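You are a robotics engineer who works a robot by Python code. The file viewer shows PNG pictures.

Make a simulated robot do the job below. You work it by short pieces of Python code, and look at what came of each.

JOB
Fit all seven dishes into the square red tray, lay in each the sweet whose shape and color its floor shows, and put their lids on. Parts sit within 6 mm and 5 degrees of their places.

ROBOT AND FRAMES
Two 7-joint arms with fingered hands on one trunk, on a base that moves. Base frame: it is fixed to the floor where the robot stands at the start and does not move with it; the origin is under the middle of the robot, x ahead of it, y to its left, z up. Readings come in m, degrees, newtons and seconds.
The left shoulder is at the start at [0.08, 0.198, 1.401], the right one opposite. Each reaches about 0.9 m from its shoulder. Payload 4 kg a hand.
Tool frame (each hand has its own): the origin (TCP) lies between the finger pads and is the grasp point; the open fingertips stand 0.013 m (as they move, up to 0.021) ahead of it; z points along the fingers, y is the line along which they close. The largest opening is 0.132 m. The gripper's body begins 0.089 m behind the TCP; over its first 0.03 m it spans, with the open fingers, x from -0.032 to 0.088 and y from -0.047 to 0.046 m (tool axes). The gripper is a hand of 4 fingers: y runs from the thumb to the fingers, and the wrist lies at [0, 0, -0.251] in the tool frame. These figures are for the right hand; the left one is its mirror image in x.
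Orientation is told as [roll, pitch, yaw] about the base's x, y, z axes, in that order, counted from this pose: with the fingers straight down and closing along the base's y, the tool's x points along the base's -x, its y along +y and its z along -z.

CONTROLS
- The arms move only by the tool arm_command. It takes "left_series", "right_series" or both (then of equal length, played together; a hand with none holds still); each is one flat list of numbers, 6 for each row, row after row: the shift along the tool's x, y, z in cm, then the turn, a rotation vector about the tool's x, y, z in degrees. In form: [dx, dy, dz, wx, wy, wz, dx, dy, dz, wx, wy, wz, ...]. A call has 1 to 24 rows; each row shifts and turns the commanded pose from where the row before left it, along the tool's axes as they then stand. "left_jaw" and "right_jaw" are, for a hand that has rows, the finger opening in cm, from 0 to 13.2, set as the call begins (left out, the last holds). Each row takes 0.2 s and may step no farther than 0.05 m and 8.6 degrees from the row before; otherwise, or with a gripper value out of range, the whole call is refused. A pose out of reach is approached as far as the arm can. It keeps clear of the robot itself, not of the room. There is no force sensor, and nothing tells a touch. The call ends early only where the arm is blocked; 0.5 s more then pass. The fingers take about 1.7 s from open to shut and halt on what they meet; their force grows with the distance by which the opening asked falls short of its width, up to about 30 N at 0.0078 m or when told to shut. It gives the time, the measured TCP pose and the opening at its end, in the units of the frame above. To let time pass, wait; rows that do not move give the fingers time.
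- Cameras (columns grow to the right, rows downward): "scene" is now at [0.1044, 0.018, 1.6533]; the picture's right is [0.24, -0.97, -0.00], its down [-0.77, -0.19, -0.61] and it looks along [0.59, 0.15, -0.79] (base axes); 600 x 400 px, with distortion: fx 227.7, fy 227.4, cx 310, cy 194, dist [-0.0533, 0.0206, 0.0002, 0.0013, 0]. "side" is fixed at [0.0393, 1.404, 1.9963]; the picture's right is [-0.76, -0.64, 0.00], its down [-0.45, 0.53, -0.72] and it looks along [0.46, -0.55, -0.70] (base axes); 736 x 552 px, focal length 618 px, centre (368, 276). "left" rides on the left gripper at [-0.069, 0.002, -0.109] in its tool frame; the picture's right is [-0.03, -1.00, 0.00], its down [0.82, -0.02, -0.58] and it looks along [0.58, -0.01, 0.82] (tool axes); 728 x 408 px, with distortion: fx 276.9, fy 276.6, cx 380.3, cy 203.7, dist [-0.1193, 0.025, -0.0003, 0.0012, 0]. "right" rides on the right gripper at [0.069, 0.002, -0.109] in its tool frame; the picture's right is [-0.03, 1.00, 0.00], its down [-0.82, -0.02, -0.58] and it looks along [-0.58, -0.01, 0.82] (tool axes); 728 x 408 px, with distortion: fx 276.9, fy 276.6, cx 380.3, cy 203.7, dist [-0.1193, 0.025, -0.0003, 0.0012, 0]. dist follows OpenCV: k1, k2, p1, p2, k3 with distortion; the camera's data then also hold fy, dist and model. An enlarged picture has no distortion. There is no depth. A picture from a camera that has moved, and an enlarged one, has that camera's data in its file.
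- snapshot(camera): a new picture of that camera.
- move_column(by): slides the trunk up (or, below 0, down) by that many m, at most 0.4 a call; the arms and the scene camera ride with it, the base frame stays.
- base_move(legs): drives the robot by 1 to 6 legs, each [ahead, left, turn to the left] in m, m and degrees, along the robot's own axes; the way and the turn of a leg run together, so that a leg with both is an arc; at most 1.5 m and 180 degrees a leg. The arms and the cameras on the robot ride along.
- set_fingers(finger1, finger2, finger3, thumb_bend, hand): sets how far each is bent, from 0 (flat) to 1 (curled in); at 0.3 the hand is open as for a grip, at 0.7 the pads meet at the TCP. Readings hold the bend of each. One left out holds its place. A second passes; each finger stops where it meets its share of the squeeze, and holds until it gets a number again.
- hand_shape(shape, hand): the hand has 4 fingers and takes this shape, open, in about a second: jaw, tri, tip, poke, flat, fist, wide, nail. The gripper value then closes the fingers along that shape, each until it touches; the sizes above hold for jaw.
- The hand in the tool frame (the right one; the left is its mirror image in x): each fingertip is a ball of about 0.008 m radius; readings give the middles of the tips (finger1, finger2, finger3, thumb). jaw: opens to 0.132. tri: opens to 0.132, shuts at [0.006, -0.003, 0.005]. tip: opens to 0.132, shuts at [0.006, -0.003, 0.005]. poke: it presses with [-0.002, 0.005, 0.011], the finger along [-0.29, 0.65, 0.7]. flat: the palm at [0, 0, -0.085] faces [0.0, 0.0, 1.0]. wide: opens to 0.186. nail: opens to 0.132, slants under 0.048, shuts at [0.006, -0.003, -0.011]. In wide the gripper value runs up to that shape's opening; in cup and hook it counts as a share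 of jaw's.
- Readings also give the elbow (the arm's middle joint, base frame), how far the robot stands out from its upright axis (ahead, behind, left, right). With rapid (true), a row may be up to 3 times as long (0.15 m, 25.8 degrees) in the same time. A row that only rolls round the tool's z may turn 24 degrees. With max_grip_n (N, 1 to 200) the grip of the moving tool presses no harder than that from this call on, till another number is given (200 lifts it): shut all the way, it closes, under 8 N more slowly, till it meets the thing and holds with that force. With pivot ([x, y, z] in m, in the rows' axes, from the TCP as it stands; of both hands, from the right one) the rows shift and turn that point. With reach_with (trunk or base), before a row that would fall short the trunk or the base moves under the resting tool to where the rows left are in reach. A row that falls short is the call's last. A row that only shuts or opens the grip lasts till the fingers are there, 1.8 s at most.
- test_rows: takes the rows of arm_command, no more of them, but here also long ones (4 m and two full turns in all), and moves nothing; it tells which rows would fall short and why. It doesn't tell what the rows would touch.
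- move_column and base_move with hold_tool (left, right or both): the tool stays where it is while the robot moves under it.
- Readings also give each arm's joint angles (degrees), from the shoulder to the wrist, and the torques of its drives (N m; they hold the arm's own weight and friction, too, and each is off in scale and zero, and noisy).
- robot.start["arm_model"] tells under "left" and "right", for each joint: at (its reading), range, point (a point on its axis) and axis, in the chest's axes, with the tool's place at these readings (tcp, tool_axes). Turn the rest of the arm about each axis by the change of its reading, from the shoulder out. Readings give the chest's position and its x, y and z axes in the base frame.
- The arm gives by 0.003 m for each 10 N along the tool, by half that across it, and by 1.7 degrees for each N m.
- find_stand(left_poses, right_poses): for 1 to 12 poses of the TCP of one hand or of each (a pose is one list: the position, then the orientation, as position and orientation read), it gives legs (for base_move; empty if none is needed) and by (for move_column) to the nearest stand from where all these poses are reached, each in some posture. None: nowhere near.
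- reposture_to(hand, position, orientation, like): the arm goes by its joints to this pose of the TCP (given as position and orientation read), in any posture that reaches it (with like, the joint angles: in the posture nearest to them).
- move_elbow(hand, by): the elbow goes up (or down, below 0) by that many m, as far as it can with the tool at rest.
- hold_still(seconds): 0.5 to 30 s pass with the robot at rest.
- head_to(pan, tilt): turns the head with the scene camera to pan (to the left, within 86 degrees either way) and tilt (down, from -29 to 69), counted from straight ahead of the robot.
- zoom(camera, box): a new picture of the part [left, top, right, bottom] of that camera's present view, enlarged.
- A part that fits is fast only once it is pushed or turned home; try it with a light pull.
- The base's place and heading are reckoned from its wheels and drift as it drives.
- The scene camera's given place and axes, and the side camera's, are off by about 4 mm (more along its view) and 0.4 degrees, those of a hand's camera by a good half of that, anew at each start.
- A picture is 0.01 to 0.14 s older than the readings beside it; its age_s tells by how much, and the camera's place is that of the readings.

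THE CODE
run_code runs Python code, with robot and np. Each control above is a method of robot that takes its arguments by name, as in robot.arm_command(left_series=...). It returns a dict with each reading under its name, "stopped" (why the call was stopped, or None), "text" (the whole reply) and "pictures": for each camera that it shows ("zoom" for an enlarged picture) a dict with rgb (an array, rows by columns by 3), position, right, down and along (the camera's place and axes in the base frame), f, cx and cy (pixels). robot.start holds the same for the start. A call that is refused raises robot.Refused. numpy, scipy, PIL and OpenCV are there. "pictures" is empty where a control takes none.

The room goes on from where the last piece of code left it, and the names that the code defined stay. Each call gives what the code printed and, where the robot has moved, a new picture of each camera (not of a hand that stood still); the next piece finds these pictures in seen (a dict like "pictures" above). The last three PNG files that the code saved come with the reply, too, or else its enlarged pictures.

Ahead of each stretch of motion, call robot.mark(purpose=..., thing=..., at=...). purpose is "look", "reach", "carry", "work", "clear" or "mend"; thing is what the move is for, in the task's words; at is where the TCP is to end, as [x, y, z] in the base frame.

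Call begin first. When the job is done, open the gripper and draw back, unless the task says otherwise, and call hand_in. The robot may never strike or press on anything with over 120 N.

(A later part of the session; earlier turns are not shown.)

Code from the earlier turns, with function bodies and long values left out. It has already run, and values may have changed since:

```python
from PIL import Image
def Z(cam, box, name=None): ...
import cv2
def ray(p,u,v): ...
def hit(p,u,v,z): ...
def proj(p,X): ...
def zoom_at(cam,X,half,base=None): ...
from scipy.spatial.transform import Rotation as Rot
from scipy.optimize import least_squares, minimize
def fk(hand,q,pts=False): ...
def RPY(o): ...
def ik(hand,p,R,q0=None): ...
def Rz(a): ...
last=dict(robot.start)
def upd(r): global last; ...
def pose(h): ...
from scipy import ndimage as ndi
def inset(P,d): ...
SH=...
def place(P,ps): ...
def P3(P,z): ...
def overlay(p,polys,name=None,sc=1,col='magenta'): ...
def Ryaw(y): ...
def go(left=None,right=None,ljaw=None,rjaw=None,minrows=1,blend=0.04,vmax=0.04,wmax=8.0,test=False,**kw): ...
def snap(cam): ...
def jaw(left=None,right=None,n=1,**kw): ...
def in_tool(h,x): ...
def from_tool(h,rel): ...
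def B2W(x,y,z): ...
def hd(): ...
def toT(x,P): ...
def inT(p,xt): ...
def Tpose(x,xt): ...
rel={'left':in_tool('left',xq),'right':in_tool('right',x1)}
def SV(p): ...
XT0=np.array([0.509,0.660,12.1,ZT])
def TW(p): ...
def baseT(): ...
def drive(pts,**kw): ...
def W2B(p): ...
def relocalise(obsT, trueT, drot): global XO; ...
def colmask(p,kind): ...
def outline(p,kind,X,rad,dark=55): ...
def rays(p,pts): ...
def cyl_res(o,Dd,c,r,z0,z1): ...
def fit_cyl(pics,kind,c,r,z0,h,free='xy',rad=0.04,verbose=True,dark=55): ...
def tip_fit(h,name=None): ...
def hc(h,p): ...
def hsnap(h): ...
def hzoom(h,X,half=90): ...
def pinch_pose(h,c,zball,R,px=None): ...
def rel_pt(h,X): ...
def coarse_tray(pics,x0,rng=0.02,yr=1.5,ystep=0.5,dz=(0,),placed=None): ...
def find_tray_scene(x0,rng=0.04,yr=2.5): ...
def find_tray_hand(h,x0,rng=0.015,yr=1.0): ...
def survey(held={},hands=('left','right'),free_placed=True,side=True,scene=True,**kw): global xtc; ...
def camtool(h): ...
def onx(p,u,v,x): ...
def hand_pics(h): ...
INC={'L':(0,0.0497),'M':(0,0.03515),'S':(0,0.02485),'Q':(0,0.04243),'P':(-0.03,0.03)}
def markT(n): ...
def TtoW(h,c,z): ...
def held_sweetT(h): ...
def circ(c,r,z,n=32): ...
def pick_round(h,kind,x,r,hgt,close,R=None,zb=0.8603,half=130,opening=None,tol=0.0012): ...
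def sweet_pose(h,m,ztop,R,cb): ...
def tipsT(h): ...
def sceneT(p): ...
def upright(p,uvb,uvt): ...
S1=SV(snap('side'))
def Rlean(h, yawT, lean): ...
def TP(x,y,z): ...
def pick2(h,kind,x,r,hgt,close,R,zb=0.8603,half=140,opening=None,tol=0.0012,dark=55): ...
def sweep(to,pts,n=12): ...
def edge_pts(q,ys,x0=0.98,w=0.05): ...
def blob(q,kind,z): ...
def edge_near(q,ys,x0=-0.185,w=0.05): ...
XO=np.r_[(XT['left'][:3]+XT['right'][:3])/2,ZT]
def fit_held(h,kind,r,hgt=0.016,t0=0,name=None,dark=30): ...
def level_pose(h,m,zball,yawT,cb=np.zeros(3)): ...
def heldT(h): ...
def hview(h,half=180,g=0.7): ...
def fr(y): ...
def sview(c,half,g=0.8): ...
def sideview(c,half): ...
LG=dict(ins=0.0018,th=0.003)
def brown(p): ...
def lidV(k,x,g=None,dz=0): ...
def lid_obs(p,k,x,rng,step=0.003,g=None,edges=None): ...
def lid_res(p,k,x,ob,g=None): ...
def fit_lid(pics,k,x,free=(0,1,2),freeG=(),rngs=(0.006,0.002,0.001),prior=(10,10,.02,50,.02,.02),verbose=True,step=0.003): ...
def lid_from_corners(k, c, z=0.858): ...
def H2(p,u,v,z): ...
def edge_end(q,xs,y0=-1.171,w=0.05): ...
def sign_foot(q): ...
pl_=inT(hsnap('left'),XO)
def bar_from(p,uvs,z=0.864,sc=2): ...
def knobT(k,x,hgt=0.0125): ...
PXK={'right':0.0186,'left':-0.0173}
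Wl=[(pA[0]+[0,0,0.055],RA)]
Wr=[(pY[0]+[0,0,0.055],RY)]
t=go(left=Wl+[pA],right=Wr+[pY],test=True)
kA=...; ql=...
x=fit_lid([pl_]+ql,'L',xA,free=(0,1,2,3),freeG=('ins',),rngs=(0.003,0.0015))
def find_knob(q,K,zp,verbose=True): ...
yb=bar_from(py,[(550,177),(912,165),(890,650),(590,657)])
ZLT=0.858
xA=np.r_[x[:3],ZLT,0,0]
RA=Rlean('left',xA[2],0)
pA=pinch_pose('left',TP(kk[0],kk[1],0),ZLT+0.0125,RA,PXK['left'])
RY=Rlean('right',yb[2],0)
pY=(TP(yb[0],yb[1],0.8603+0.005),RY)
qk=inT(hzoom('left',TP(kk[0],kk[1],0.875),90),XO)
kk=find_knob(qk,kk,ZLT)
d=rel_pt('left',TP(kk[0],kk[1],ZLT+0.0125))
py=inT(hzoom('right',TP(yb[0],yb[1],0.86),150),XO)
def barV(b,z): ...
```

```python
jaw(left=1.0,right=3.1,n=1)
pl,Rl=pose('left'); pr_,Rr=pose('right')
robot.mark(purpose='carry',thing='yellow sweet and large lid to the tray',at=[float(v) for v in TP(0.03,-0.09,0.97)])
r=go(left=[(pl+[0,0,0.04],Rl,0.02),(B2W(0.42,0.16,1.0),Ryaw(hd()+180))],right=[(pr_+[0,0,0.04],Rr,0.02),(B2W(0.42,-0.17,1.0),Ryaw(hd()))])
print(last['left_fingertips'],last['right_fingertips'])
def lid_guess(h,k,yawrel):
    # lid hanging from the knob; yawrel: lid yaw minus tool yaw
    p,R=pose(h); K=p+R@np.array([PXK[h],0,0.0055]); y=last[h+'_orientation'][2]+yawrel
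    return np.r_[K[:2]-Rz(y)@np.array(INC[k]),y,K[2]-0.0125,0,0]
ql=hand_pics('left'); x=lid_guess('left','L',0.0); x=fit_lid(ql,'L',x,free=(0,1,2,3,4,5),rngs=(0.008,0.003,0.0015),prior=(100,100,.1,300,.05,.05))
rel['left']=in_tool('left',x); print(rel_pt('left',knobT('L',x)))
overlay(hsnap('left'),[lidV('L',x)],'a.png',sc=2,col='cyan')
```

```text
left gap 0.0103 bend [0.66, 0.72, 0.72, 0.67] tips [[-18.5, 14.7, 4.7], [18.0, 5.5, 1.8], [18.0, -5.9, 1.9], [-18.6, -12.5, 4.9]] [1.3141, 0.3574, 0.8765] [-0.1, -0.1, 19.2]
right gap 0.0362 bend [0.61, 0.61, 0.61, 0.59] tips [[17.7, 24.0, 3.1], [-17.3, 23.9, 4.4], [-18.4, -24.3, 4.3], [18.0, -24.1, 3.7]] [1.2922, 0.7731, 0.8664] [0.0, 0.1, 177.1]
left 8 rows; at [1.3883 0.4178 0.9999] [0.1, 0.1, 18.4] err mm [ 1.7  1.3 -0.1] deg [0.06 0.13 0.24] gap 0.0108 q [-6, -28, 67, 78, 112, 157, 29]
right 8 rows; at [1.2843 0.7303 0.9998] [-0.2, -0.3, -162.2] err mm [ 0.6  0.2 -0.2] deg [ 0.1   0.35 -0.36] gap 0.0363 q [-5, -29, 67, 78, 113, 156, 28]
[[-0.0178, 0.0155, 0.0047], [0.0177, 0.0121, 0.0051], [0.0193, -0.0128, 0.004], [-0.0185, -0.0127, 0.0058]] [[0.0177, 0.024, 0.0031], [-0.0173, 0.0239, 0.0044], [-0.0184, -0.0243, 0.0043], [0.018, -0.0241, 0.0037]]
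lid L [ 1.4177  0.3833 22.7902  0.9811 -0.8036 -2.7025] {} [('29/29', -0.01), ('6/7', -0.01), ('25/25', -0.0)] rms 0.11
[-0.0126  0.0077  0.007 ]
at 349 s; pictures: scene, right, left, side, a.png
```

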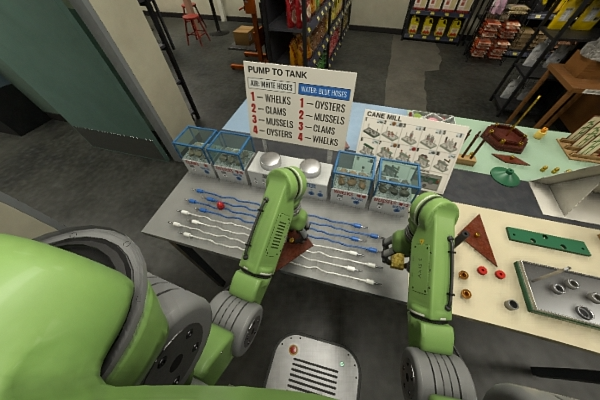

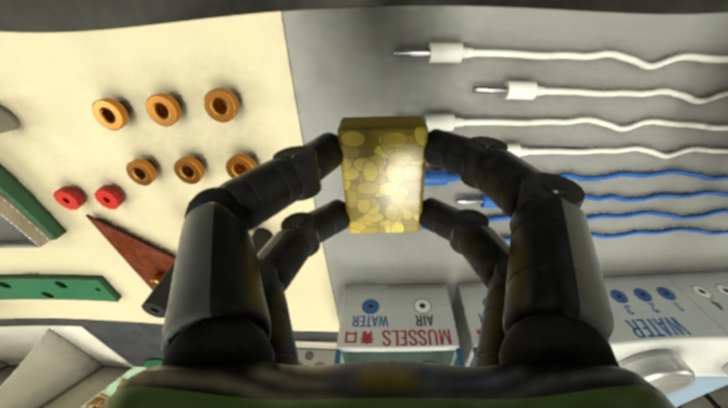

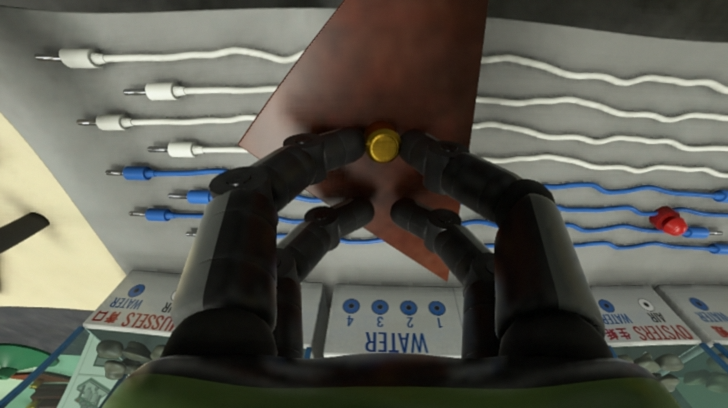

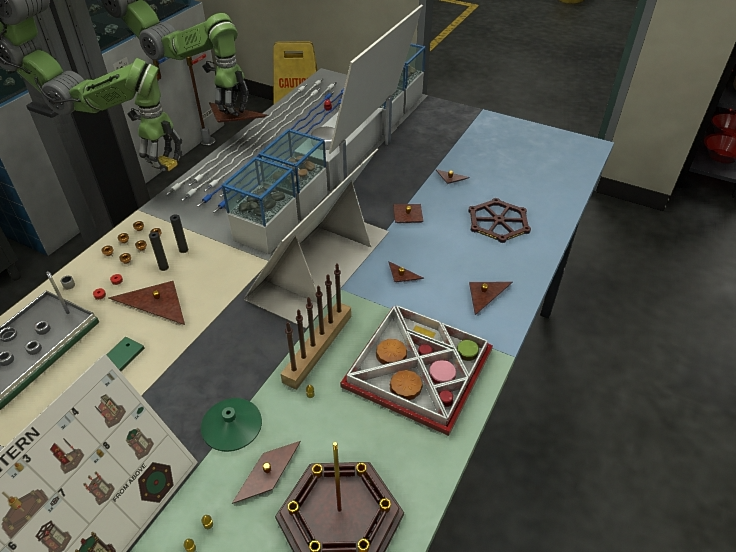

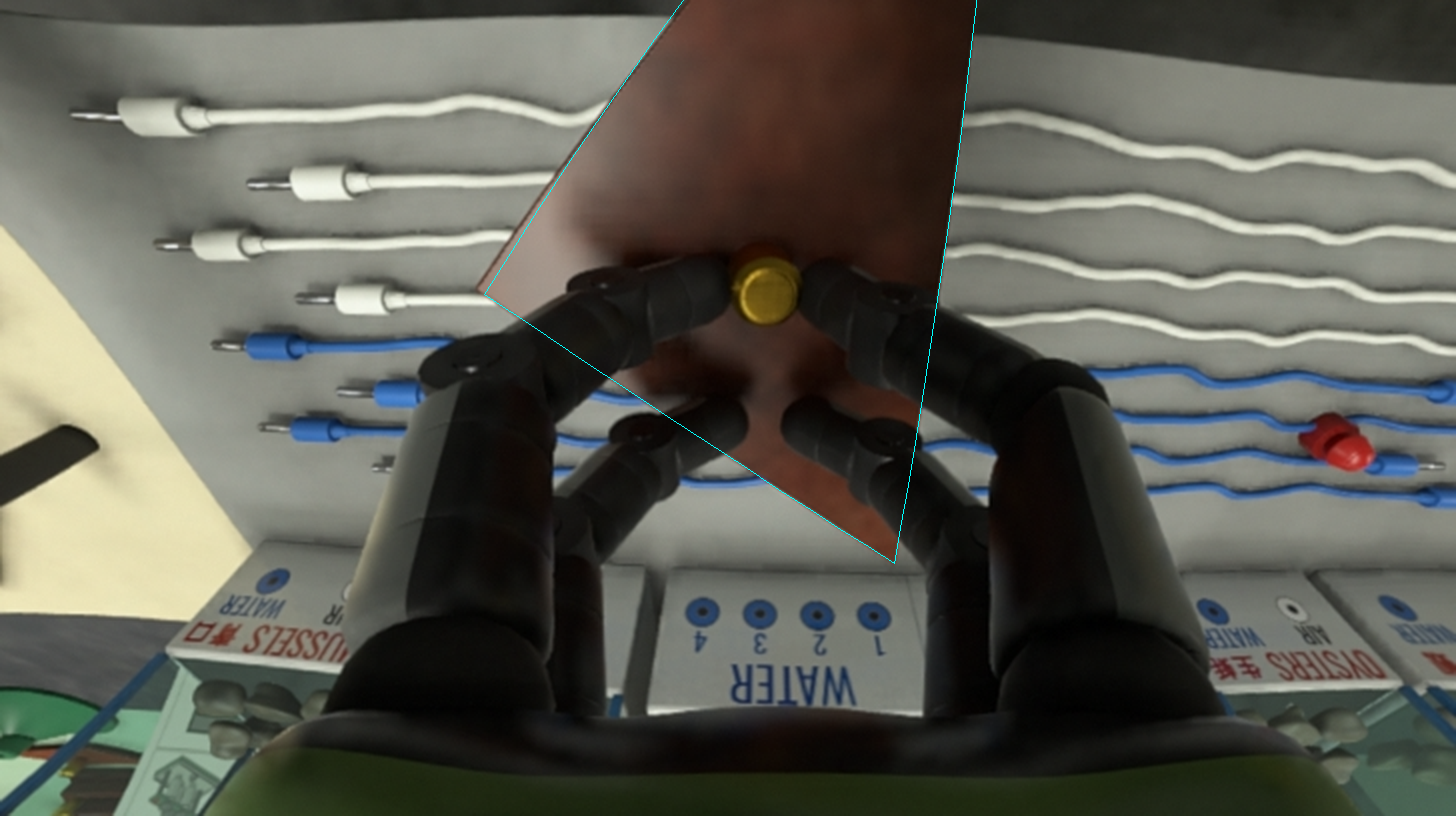

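```python
def fit_lid(pics,k,x,free=(0,1,2),freeG=(),rngs=(0.006,0.002,0.001),prior=(10,10,.02,50,.02,.02),verbose=True,step=0.003,extra=None):
    x=np.array(x,float); x0=x.copy(); g=dict(LG); idx=list(free); sc=np.array([1e3,1e3,1,1e3,1,1])
    for rg in rngs:
        OB=[lid_obs(p,k,x,rg,step,g) for p in pics]
        def un(y):
            xx=x.copy(); xx[idx]=y[:len(idx)]/sc[idx]; gg=dict(g); gg.update({n:y[len(idx)+i]/1e3 for i,n in enumerate(freeG)}); return xx,gg
        def rs(y): xx,gg=un(y); return np.concatenate([lid_res(p,k,xx,ob,gg) for p,ob in zip(pics,OB)])*1000
        def f(y):
            r=rs(y); s=rg*250; xx=un(y)[0]
            return np.r_[np.sign(r)*s*np.sqrt(np.log1p((r/s)**2)),((xx-x0)*prior)[idx],extra(xx) if extra else []]
        s=least_squares(f,np.r_[x[idx]*sc[idx],[g[n]*1e3 for n in freeG]]); r=rs(s.x); x,g=un(s.x)
    E=np.array([o[0] for ob in OB for o in ob])
    if verbose: print('lid',k,x.round(4),{n:round(g[n]*1e3,2) for n in freeG},[('%d/%d'%(((E==i)&(abs(r)<0.4)).sum(),(E==i).sum()),round(float(np.median(r[E==i])),2) if (E==i).any() else None) for i in range(len(SH[k]))],'rms %.2f'%np.sqrt(np.mean(np.clip(r,-.6,.6)**2)),extra(x).round(1) if extra else '')
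    return x
def knob_con(h,k,x,tf=lambda q:q,wz=1.0,zrel=0.0058):
    # constraint from the knob's picture; tf maps a base-frame picture into the frame of x
    p,R=pose(h); q0=hzoom(h,p+R@np.array([PXK[h],0,0.0]),90); zp=(p+R@np.array([PXK[h],0,zrel]))[2]-0.0125
    kk=find_knob(q0,p+R@np.array([PXK[h],0,0.0]),zp,verbose=False); uv=proj(q0,np.r_[kk,zp+0.0185])[0]
    q=tf(q0); o,d=ray(q,*uv); dist=np.linalg.norm(np.r_[kk,zp+0.0185]-q0['position'])
    def ex(xx):
        v=knobT(k,xx,0.0185)-o; a=v@d; return np.r_[(v-a*d)*1e3*4,(a-dist)*1e3*wz]
    return ex
def held_lid(h,k,x=None,others=(),name=None,rngs=(0.006,0.003,0.0015)):
    x=from_tool(h,rel[h]) if x is None else x
    ex=knob_con(h,k,x); pics=hand_pics(h)
    x=fit_lid(pics+list(others),k,x,free=(0,1,2,3,4,5),rngs=rngs,prior=(10,10,.05,10,.03,.03),extra=ex)
    rel[h]=in_tool(h,x); print('  knob in tool',rel_pt(h,knobT(k,x)).round(4),'lid axes in tool',Rot.from_matrix(np.diag([-1,1,-1])@rel[h][1]).as_euler('xyz',degrees=True).round(1))
    if name: overlay(hsnap(h),[lidV(k,x)],name,sc=2,col='cyan')
    return x
x=held_lid('left','L',lid_guess('left','L',0.0),name='a.png')
qs=SV(zoom_at('side',np.r_[XT0[:2]+Rz(XT0[2])@toT(XO,x),0.99],40)); overlay(qs,[lidV('L',Tpose(x,XO))],'b.png',sc=2,col='cyan')
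```

```text
lid L [ 1.4211  0.3823 21.362   0.9741  7.7433  1.6599] {} [('30/30', -0.03), ('1/9', -0.51), ('26/26', -0.07)] rms 0.20 [ 0.  -0.2  0.   1.1]
  knob in tool [-0.018   0.0035  0.0067] lid axes in tool [7.6 1.6 3. ]
at 349 s; pictures: a.png, b.png
```

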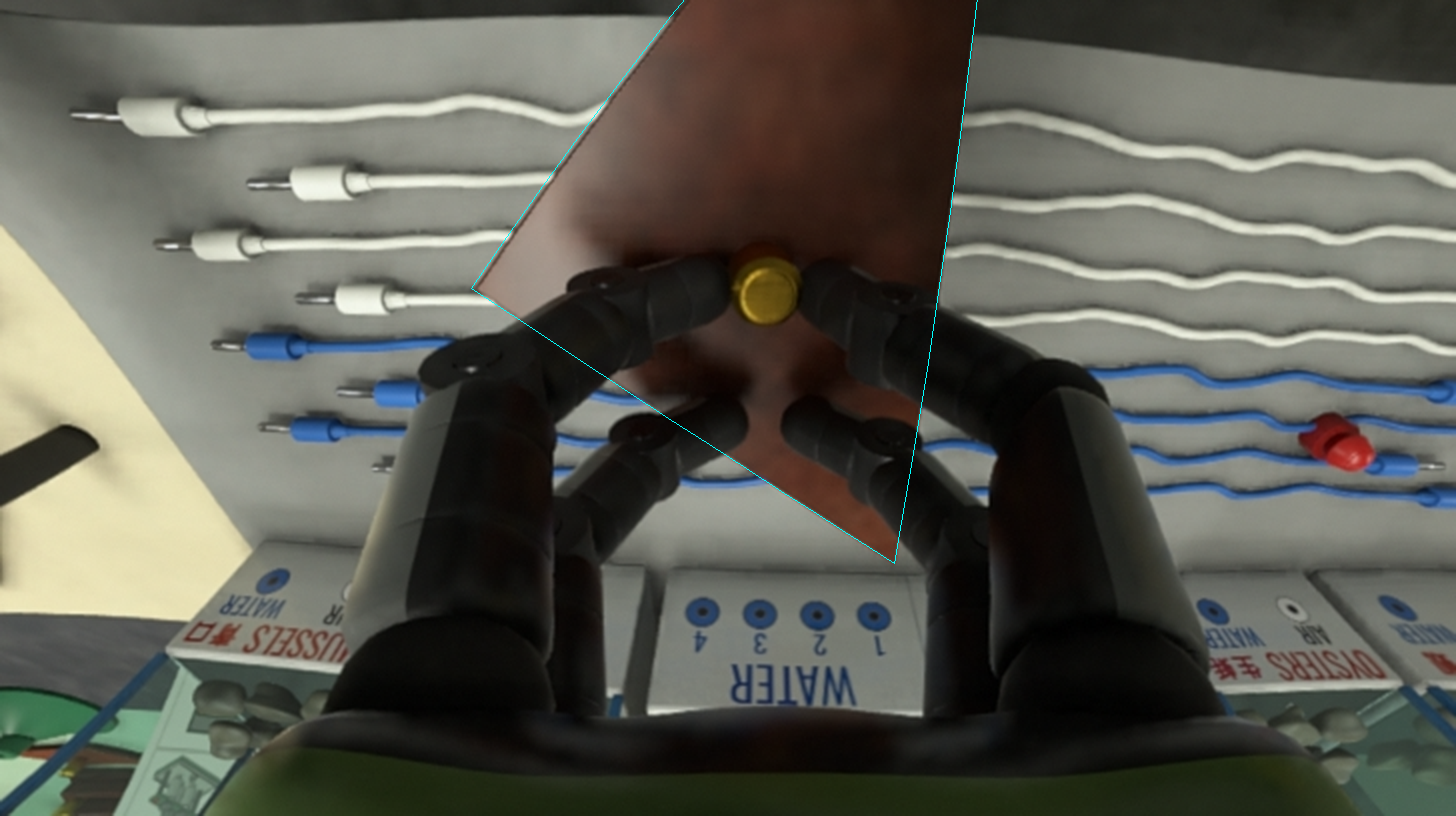

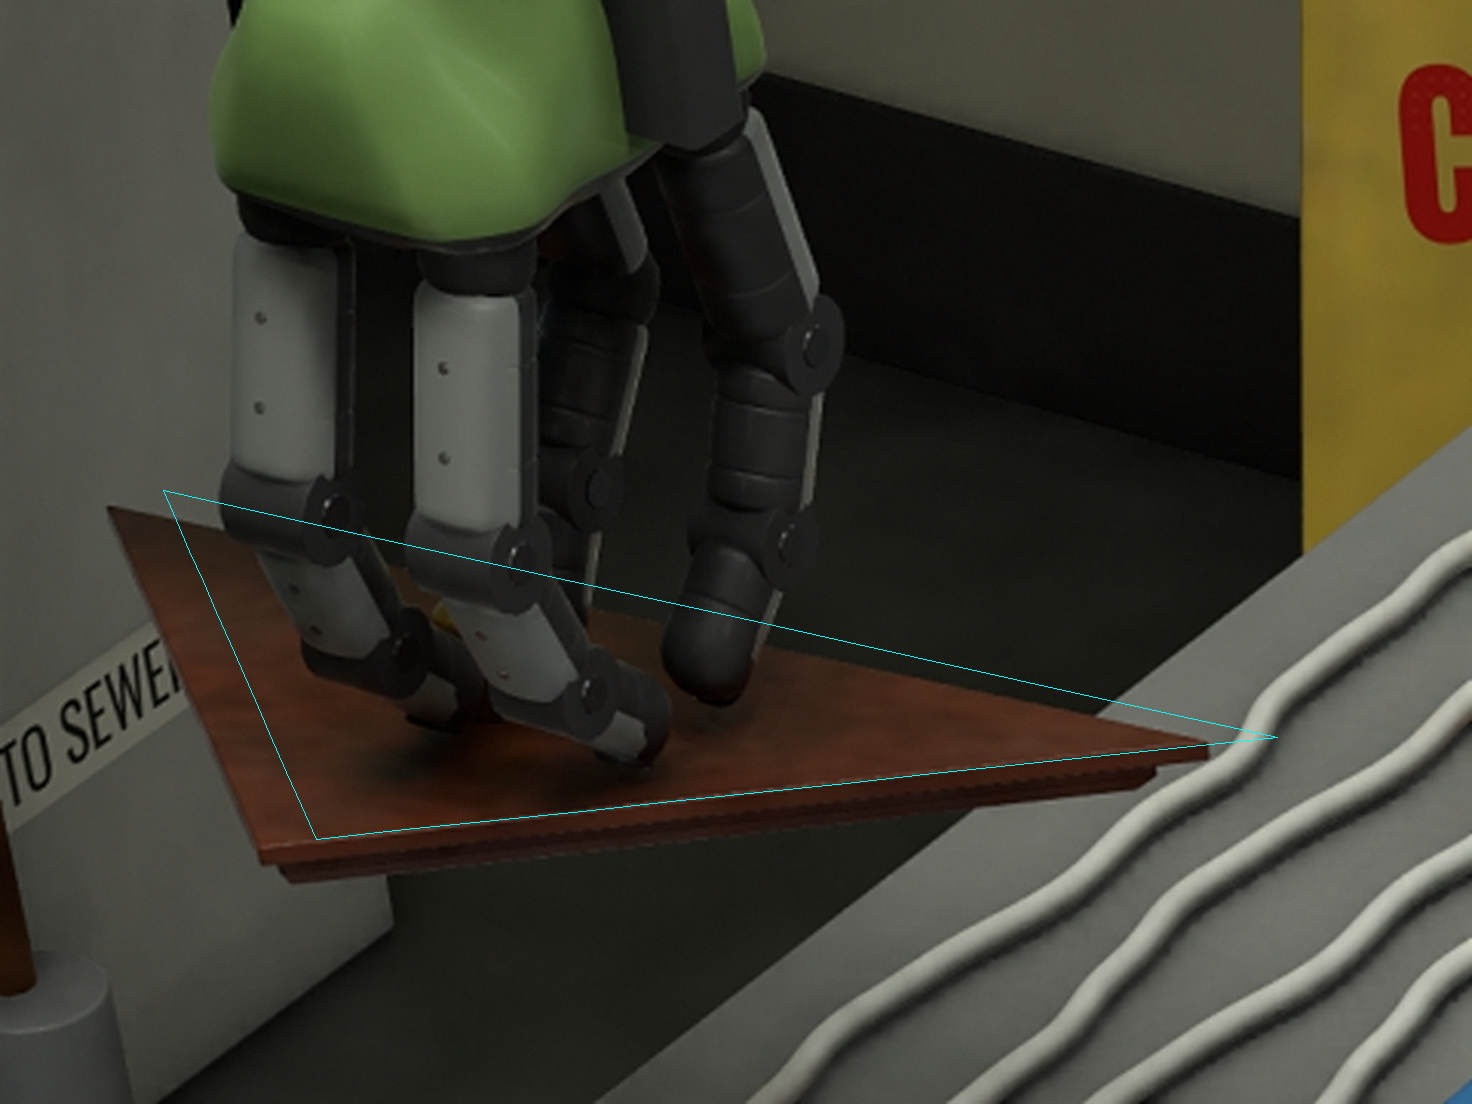

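```python
relocalise((0.9153,-0.1834),(0.921,-0.181),-0.6)
drive([(1.285,-1.129,90)])
q=sceneT(snap('scene')); E=edge_pts(q,[-0.1,0,0.1,0.2,0.3,0.4,0.6,0.8]); print(E.round(3))
def mat_line(q,xs,y0=-0.135,w=0.05):
    g=ndi.gaussian_filter(q['rgb'].astype(float).mean(2),0.7); out=[]
    for x in xs:
        ys=np.linspace(y0-w,y0+w,101); uv=proj(q,np.c_[np.full(101,x),ys,np.full(101,0.849)])
        v=ndi.map_coordinates(g,[uv[:,1],uv[:,0]],order=1); d=np.gradient(ndi.gaussian_filter1d(v,2)); i=np.argmax(d); out.append((x,ys[i],d[i]))
    return np.array(out)
Mln=mat_line(q,[0.75,0.8,0.85,0.9]); print(Mln.round(3))
x=held_lid('left','L',name='a.png')
```

```text
XO [ 0.3604  0.6717 17.4091  0.8505] base [   1.323   -0.384 -179.259]
legs [[-0.552, 0.619, -90.741]]
at T [ 1.291 -1.114 90.493] t 353.2 [0.484, 0.275, 0.275, 0.275]
[[  0.971  -0.1   -11.375]
 [  0.968   0.    -10.537]
 [  0.968   0.1   -10.179]
 [  0.968   0.2    -9.338]
 [  0.964   0.3    -9.367]
 [  0.964   0.4    -8.249]
 [  0.962   0.6    -9.212]
 [  0.959   0.8    -8.014]]
[[ 0.75  -0.134  2.624]
 [ 0.8   -0.131  3.283]
 [ 0.85  -0.132  2.671]
 [ 0.9   -0.132  3.08 ]]
Traceback (most recent call last):
  File "code141", line 11, in <module>
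    x=held_lid('left','L',name='a.png')
  File "code140", line 25, in held_lid
    ex=knob_con(h,k,x); pics=hand_pics(h)
  File "code140", line 18, in knob_con
    kk=find_knob(q0,p+R@np.array([PXK[h],0,0.0]),zp,verbose=False); uv=proj(q0,np.r_[kk,zp+0.0185])[0]
  File "code137", line 11, in find_knob
    cs,_=cv2.findContours((lab==best[1]).astype(np.uint8),cv2.RETR_EXTERNAL,cv2.CHAIN_APPROX_NONE); pts=cs[0][::2,0]
                                ~~~~^^^
TypeError: 'NoneType' object is not subscriptable
at 354 s; pictures: scene, right, left, side, 804_zoom.png
```

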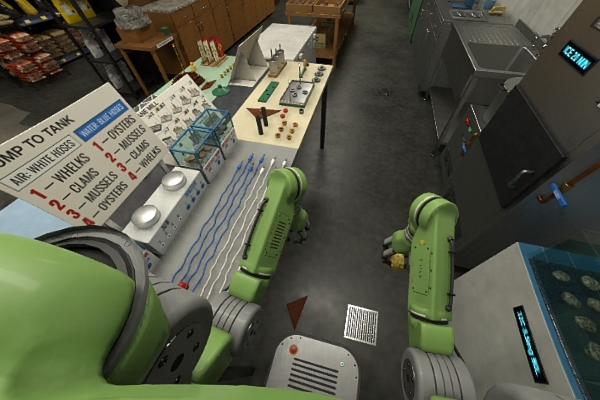

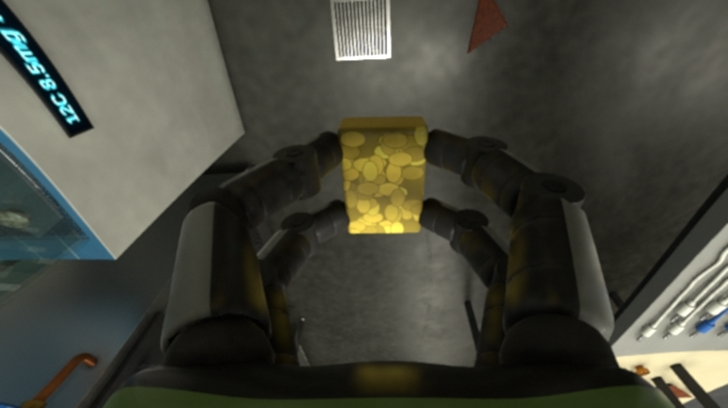

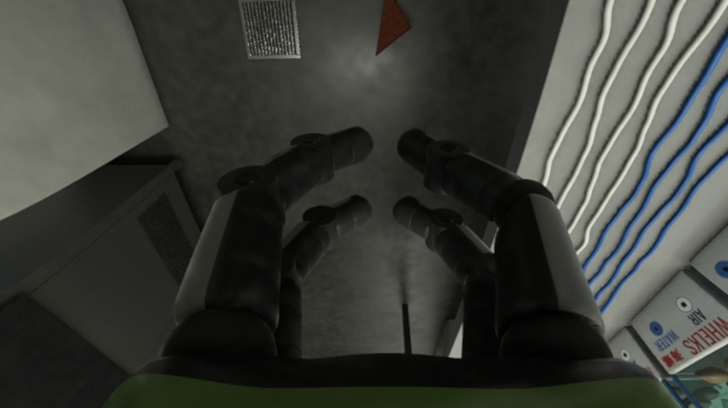

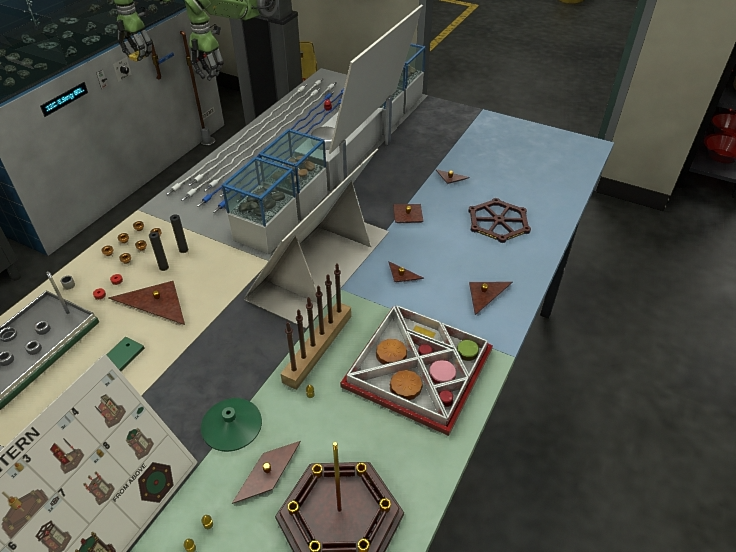

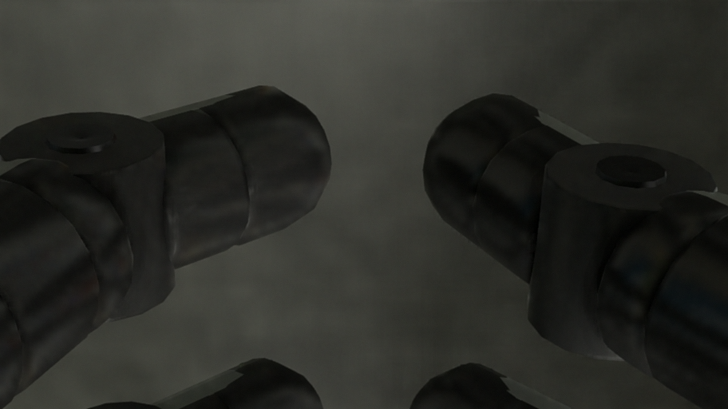

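```python
q=sceneT(Z('scene',[262,288,334,336])); q1=inT(hc('left',Z('left',[330,0,450,68])),XO); q2=inT(hc('right',Z('right',[425,0,545,68])),XO)
for n,p in zip('abc',(q,q1,q2)):
    Image.fromarray((255*(p['rgb']/255.)**0.6).astype(np.uint8)).resize((p['rgb'].shape[1]*2,p['rgb'].shape[0]*2),Image.LANCZOS).save(n+'.png')
print(last['text'])
```

```text
time_s: 353.2
left_position: [1.643, 0.3457, 1.0006]
left_orientation: [0.0, 0.1, -71.8]
left_finger_gap: 0.0083
left_shape: jaw
left_bend: [0.67, 0.67, 0.67, 0.68]
left_fingertips: [[-0.0183, 0.0129, 0.006], [0.0179, 0.0129, 0.0052], [0.018, -0.0138, 0.0051], [-0.0185, -0.0127, 0.0058]]
left_joint angles: [-6.3, -30.4, 70.3, 74.6, 116.6, 151.9, 33.1]
left_joint torques: [-0.01, 5.77, 12.07, 5.54, 0.0, -0.19, 0.19]
left_elbow: [1.7043, 0.0555, 1.1597]
right_position: [1.9576, 0.4452, 0.9998]
right_orientation: [-0.2, -0.3, 107.4]
right_finger_gap: 0.0362
right_shape: jaw
right_bend: [0.61, 0.61, 0.61, 0.59]
right_fingertips: [[0.0177, 0.024, 0.0031], [-0.0173, 0.0239, 0.0044], [-0.0184, -0.0243, 0.0043], [0.0196, -0.0245, 0.0042]]
right_joint angles: [-4.9, -29.4, 67.3, 77.5, 114.7, 153.8, 30.2]
right_joint torques: [-0.66, 5.17, 12.06, 5.14, -0.09, -0.05, -0.03]
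right_elbow: [2.0692, 0.1726, 1.1531]
trunk travel left (down, up): [-0.819, 0.021]
robot x, y, heading: [1.9241, -0.0099, 107.9]
stands out: [0.484, 0.275, 0.275, 0.275]
chest position: [1.926, -0.0049, 1.409]
chest axes: [[-0.3074, 0.9516, -0.0019], [-0.9516, -0.3074, 0.0006], [0.0, 0.002, 1.0]]
head pan, tilt: [13.8, 52.4]
cut short: leg 1
at 354 s; pictures: a.png, b.png, c.png
```

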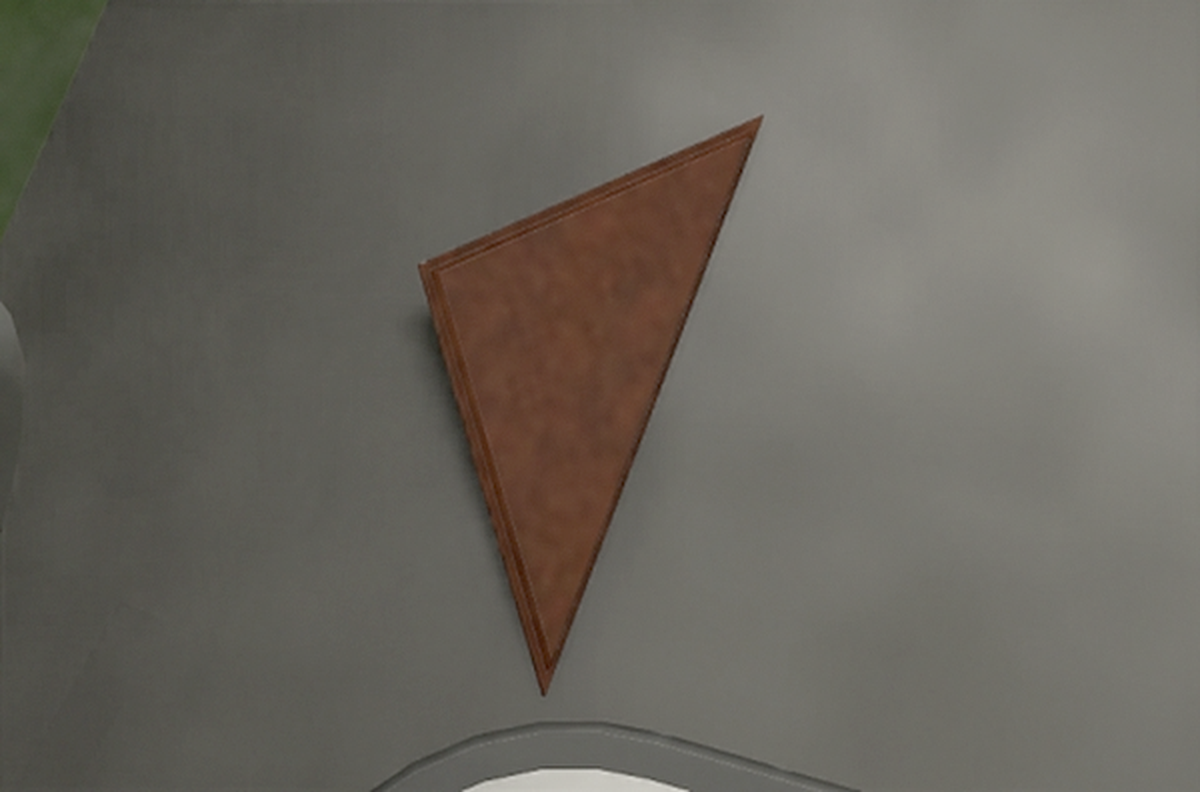

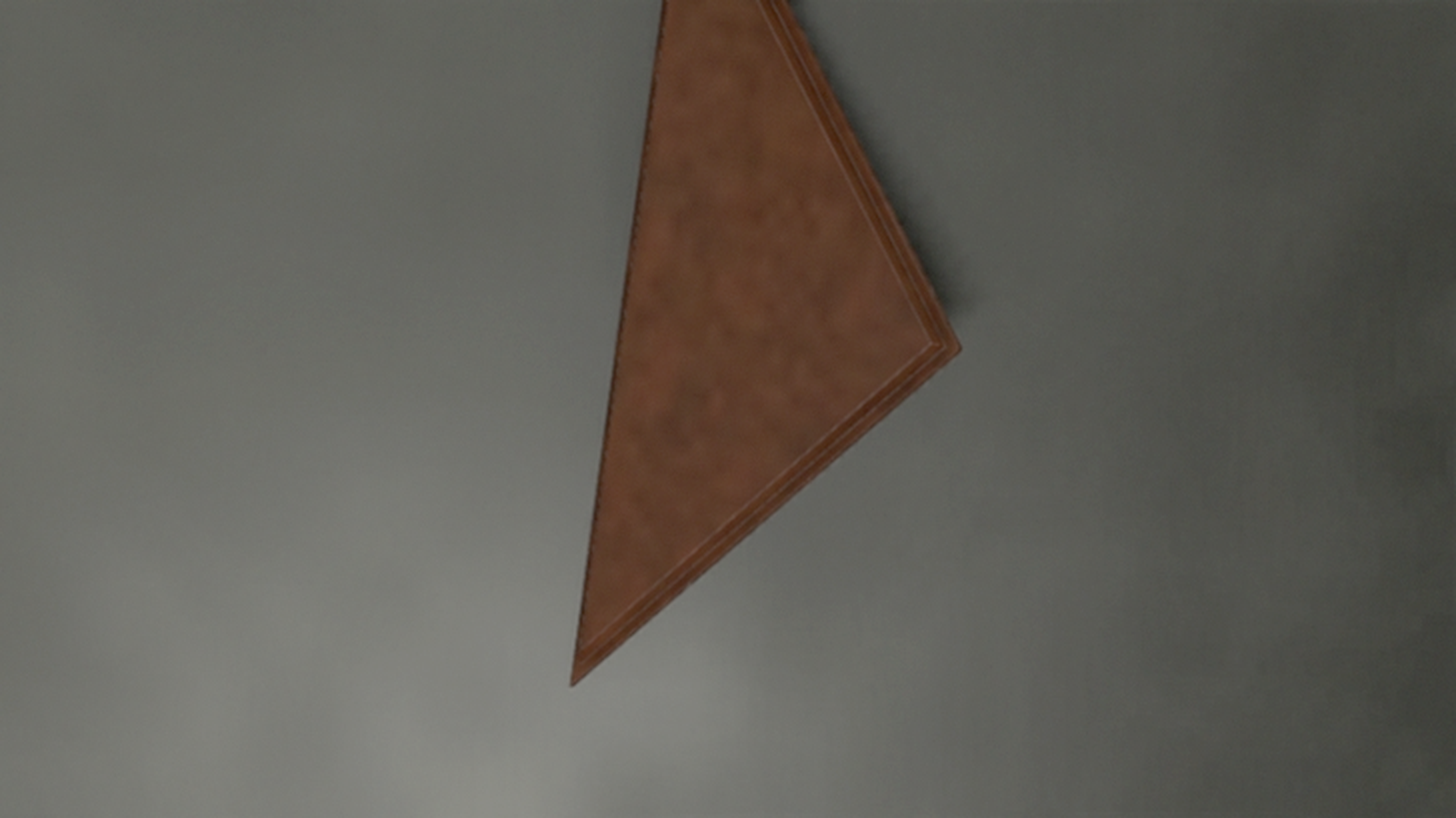

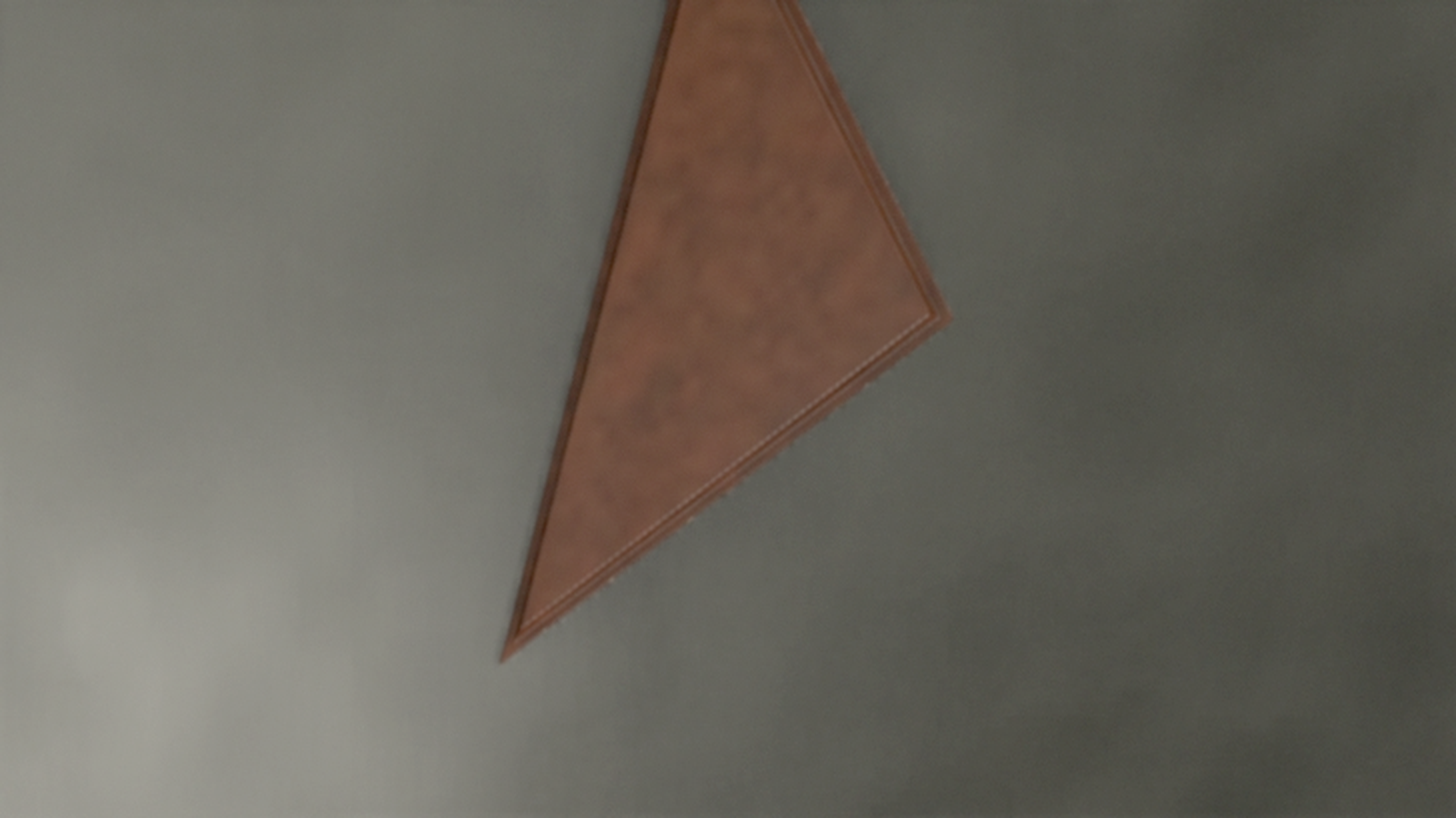

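```python
P0=inset(SH['L'],0.0013)
obs=[(q,[(543,696),(762,116),(420,263)]),(q1,[None,(573,686),(961,348)]),(q2,[None,(501,662),(951,317)])]
def floorV(y):
    # y: hypotenuse middle x,y; apex heading; tilt; z
    a=np.radians(y[2]); t=np.radians(y[3]); e=np.array([np.cos(a)*np.cos(t),np.sin(a)*np.cos(t),np.sin(t)]); s=np.array([-np.sin(a),np.cos(a),0]); m=np.array([y[0],y[1],y[4]])
    L=P0[1,0]; Hh=P0[2,1]-P0[0,1]; return np.array([m+s*L,m-s*L,m+e*Hh])
def f(y):
    V=floorV(y); r=[]
    for p,uvs in obs:
        for v,uv in zip(V,uvs):
            if uv: o,d=ray(p,uv[0]/2,uv[1]/2); w=v-o; r+=list((w-(w@d)*d)*1e3)
    return np.r_[r,(y[4]-0.002)*1e3*2,(y[3]-25.6)*0.5]
s=least_squares(f,[1.22,-0.7,170,25,0.002],x_scale=[.001,.001,1,1,.001]); FL=s.x; print(FL.round(4),f(FL).round(1))
print('robot frame',[np.r_[W2B(TP(*v)),v[2]].round(3) for v in floorV(FL)], baseT())
am=robot.start['arm_model']['left']; print([j['range'] for j in am['joints']] if 'joints' in am else am)
```

```text
[  1.1341  -0.7526 173.2712  25.3945   0.0018] [-1.5  1.1  0.2 -3.8  2.8  0.9 -3.9 -0.   0.6  4.2 -0.8 -0.   3.1 -1.9 -0.4  1.5  0.4 -0.4  0.3 -1.5 -0.2 -0.4 -0.1]
robot frame [array([0.247, 0.169, 0.002]), array([0.479, 0.14 , 0.002]), array([0.376, 0.259, 0.052])] [ 1.2915 -1.114  90.4932]
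{'at': [-1.84, -62.37, 94.01, 85.23, 109.94, 159.44, -158.21], 'range': [[-107.0, 107.0], [-66.0, 124.0], [-26.0, 95.0], [2.0, 147.0], [-164.0, 164.0], [-164.0, 164.0], [-172.0, 172.0]], 'point': [[0.0789, 0.1974, 0.1003], [0.079, 0.1974, 0.0002], [-0.0697, 0.2022, -0.0778], [0.0491, 0.1984, -0.2018], [0.1525, 0.1951, -0.1897], [0.3374, 0.1891, -0.0958], [0.3374, 0.1891, -0.1658]], 'axis': [[-0.0007, -0.0001, 1.0], [-0.0322, -0.9995, -0.0001], [-0.0322, -0.9995, -0.0001], [-0.0322, -0.9995, -0.0001], [-0.8912, 0.0287, -0.4527], [-0.8046, 0.3213, 0.4994], [-0.0009, 0.0, 1.0]], 'slides': [False, False, False, False, False, False, False], 'tcp': [0.3376, 0.1891, -0.3471], 'tool_axes': [[-1.0, -0.0003, -0.0009], [-0.0003, 1.0, 0.0], [0.0009, 0.0, -1.0]]}
at 354 s; pictures: none, as the robot has not moved
```

```python
def eulerR(R):
    return [float(v) for v in Rot.from_matrix(R@RPY([0,0,0]).T).as_euler('xyz',degrees=True)]
def floor_grip(FLw,phi,tilt=None,depth=0.036,cam=+1):
    # FLw in the base (odometry) frame; returns the TCP pose that pinches the plate 'depth' from its tip
    a=np.radians(FLw[2]); t=np.radians(FLw[3] if tilt is None else tilt); u=np.array([np.cos(a),np.sin(a),0]); zz=np.array([0,0,1.])
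    e=u*np.cos(t)+zz*np.sin(t); n=-u*np.sin(t)+zz*np.cos(t)
    C=np.array([FLw[0],FLw[1],FLw[4]])+e*(0.1169-depth)+n*0.0025
    ph=np.radians(phi); z=-(u*np.cos(ph)+zz*np.sin(ph)); x=cam*np.cross(u,zz); R=np.c_[x,np.cross(z,x),z]
    return C-z*0.005,R
FW=np.r_[TW((FL[0],FL[1],FL[2])),FL[3],FL[4]]
pg,Rg=floor_grip(FW,36); print(W2B(pg),pg[2],'tool x in robot',Rz(-hd())@Rg[:2,0],eulerR(Rg))
def arm_at(h,p,R,standT,chest,q0):
    b=TW(standT); M=np.eye(3); M[:2,:2]=Rz(-b[2]); q,e=ik(h,M@(p-np.r_[b[:2],chest]),M@R,q0)
    P=fk(h,q,True)[2]@M+np.r_[b[:2],chest]
    return q,e,np.array([np.r_[toT(XO,v),v[2]] for v in P])
for st in ((1.36,-1.14,90),(1.33,-1.17,85)):
  for ch in (0.62,0.68):
    q0=last['left_joint angles']; print(st,ch)
    for nm,(p,R) in (('pre',(pg-0.07*Rg[:,2],Rg)),('grip',(pg,Rg)),('60',floor_grip(FW,65,60)),('90',floor_grip(FW,90,90))):
        q0,e,P=arm_at('left',p,R,st,ch,q0); print('  ',nm,q0.round(0),round(e,2),P[[2,3,4,5]].round(2).tolist())
r=robot.find_stand(left_poses=[[float(v) for v in pg]+eulerR(Rg)]); print(r['text'])
```

```text
[0.3723 0.2296] 0.04170975937683047 tool x in robot [ 0.9921 -0.1257] [54.00000000000001, 1.2722218725854067e-14, -79.31976754014805]
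(1.36, -1.14, 90) 0.62
   pre [ 46.  34.  10.  23. 154. 144. -21.] 0.0 [[1.09, -1.0, 0.48], [0.99, -0.9, 0.38], [0.94, -0.85, 0.31], [0.8, -0.71, 0.23]]
   grip [ 42.  25.   9.  31. 162. 138. -13.] 0.0 [[1.11, -1.01, 0.47], [1.03, -0.91, 0.35], [0.98, -0.86, 0.28], [0.86, -0.72, 0.19]]
   60 [ 28.  -9.  28.  77. 146. 142.   5.] 0.0 [[1.18, -1.08, 0.45], [1.13, -1.01, 0.31], [1.09, -0.92, 0.28], [0.99, -0.74, 0.31]]
   90 [  5. -20.  28.  95. 133. 131.  31.] 0.0 [[1.17, -1.12, 0.46], [1.16, -1.06, 0.3], [1.15, -0.95, 0.29], [1.14, -0.75, 0.34]]
(1.36, -1.14, 90) 0.68
   pre [ 46.  44. -12.  28. 164. 127. -13.] 1.86 [[1.08, -0.98, 0.56], [0.99, -0.9, 0.44], [0.94, -0.85, 0.36], [0.82, -0.73, 0.25]]
   grip [ 41.  33. -12.  41. 164. 128.  -9.] 2.91 [[1.1, -0.99, 0.54], [1.04, -0.92, 0.4], [0.99, -0.87, 0.32], [0.87, -0.73, 0.22]]
   60 [ 28.   6.  -2.  85. 154. 129.  11.] 0.0 [[1.15, -1.05, 0.51], [1.13, -1.0, 0.35], [1.09, -0.92, 0.31], [0.99, -0.74, 0.31]]
   90 [  5.  -6.   0. 102. 140. 118.  38.] 0.0 [[1.16, -1.08, 0.51], [1.16, -1.06, 0.34], [1.15, -0.96, 0.32], [1.14, -0.75, 0.34]]
(1.33, -1.17, 85) 0.62
   pre [ 48.  30.  13.  25. 157. 144. -17.] 0.0 [[1.08, -1.01, 0.47], [0.99, -0.91, 0.38], [0.93, -0.85, 0.31], [0.8, -0.71, 0.23]]
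   grip [ 44.  26.   3.  39. 164. 138. -10.] 0.0 [[1.09, -1.02, 0.47], [1.02, -0.93, 0.34], [0.98, -0.87, 0.27], [0.86, -0.72, 0.19]]
   60 [ 29.  -5.  19.  83. 147. 142.   9.] 0.0 [[1.15, -1.09, 0.45], [1.11, -1.02, 0.3], [1.07, -0.92, 0.28], [0.99, -0.74, 0.31]]
   90 [  6. -13.  20.  98. 131. 133.  34.] 0.0 [[1.14, -1.11, 0.46], [1.14, -1.06, 0.29], [1.14, -0.95, 0.28], [1.14, -0.75, 0.34]]
(1.33, -1.17, 85) 0.68
   pre [ 48.  41. -12.  34. 164. 130. -11.] 1.88 [[1.06, -0.99, 0.55], [0.99, -0.91, 0.42], [0.94, -0.86, 0.35], [0.81, -0.72, 0.25]]
   grip [ 43.  31. -12.  46. 164. 130.  -6.] 3.51 [[1.09, -1.0, 0.54], [1.03, -0.93, 0.39], [0.99, -0.88, 0.32], [0.87, -0.73, 0.23]]
   60 [ 29.   7.  -3.  85. 157. 127.  16.] 0.0 [[1.13, -1.06, 0.51], [1.11, -1.01, 0.35], [1.07, -0.92, 0.31], [0.99, -0.74, 0.31]]
   90 [  6.  -3.  -1. 100. 140. 118.  43.] 0.0 [[1.14, -1.08, 0.51], [1.14, -1.06, 0.34], [1.14, -0.96, 0.32], [1.14, -0.75, 0.34]]
legs: [[0.15, -0.075, 0.0]]
by: -0.8
at 354 s; pictures: scene, side
```

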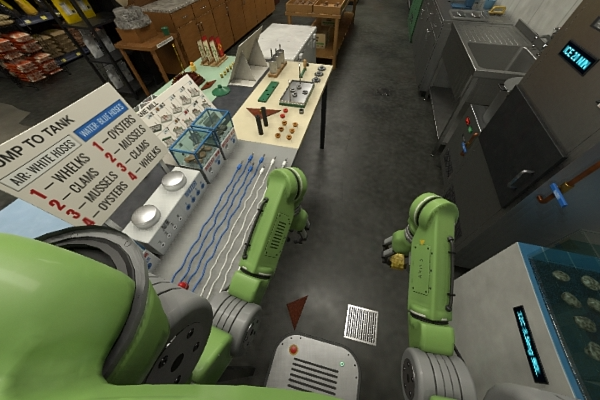

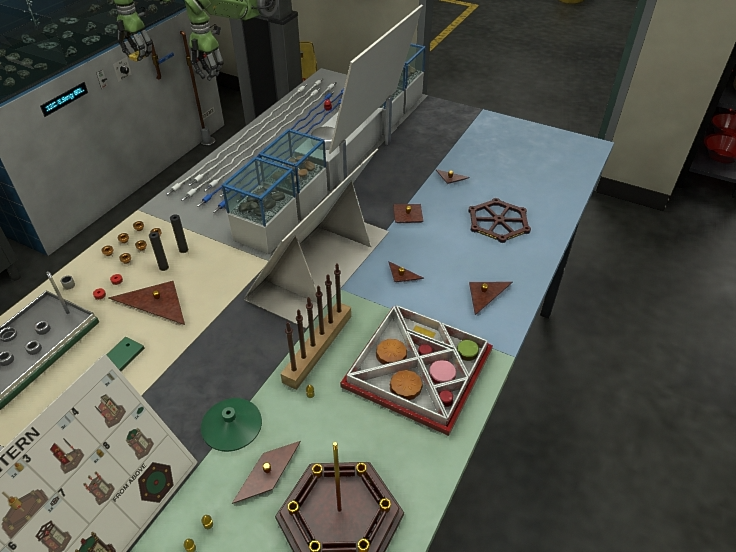

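```python
o1,d1=ray(sceneT(snap('scene')),293,350); b=baseT(); M=np.eye(3); M[:2,:2]=Rz(-b[2]); o1=M@(o1-np.r_[b[:2],0]); d1=M@d1
o2,d2=ray(S1,639,261); M2=np.eye(3); M2[:2,:2]=Rz(-0.64); o2=M2@(o2-np.r_[-0.551,-1.488,0]); d2=M2@d2
A_=np.c_[d1,-d2]; t_=np.linalg.lstsq(A_,o2-o1,rcond=None)[0]; print('button',o1+d1*t_[0],o2+d2*t_[1])
for h in ('left','right'): print(h,fk(h,last[h+'_joint angles'],True)[2].round(3).tolist(),W2B(last[h+'_elbow']),last[h+'_elbow'][2])
```

```text
button [0.1358 0.1286 0.2529] [0.1412 0.1282 0.253 ]
left [[0.079, 0.197, 0.1], [0.079, 0.197, 0.0], [-0.005, 0.207, -0.145], [0.129, 0.192, -0.25], [0.232, 0.181, -0.243], [0.42, 0.16, -0.156], [0.42, 0.16, -0.226]] [0.1256 0.1924] 1.1597
right [[0.079, -0.198, 0.1], [0.079, -0.198, 0.0], [-0.003, -0.205, -0.146], [0.128, -0.193, -0.256], [0.231, -0.185, -0.247], [0.418, -0.169, -0.158], [0.419, -0.169, -0.228]] [ 0.1249 -0.1908] 1.1531
at 354 s; pictures: none, as the robot has not moved
```

```python
robot.mark(purpose='mend',thing='large lid that fell to the floor',at=[float(v) for v in pg])
r=drive([(1.365,-1.145,90)])
r=upd(robot.move_column(by=-0.4)); print(last['chest position'],last['stands out'])
if not r.get('stopped'):
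    r=upd(robot.move_column(by=-0.395)); print(last['chest position'],last['stands out'],last['left_position'],last['right_position'])
ql=hsnap('left'); V=floorV(FW); overlay(ql,[V],'a.png',sc=2,col='cyan')
```

```text
legs [[-0.031, -0.073, -0.493]]
at T [ 1.369 -1.149 89.982] t 355.4 [0.481, 0.275, 0.275, 0.276]
[2.0055, -0.0152, 1.0126] [0.482, 0.275, 0.275, 0.275]
[2.0058, -0.0143, 0.6194] [0.482, 0.275, 0.275, 0.275] [1.7275, 0.3398, 0.2081] [2.0421, 0.4365, 0.2048]
at 367 s; pictures: scene, right, left, side, a.png
```

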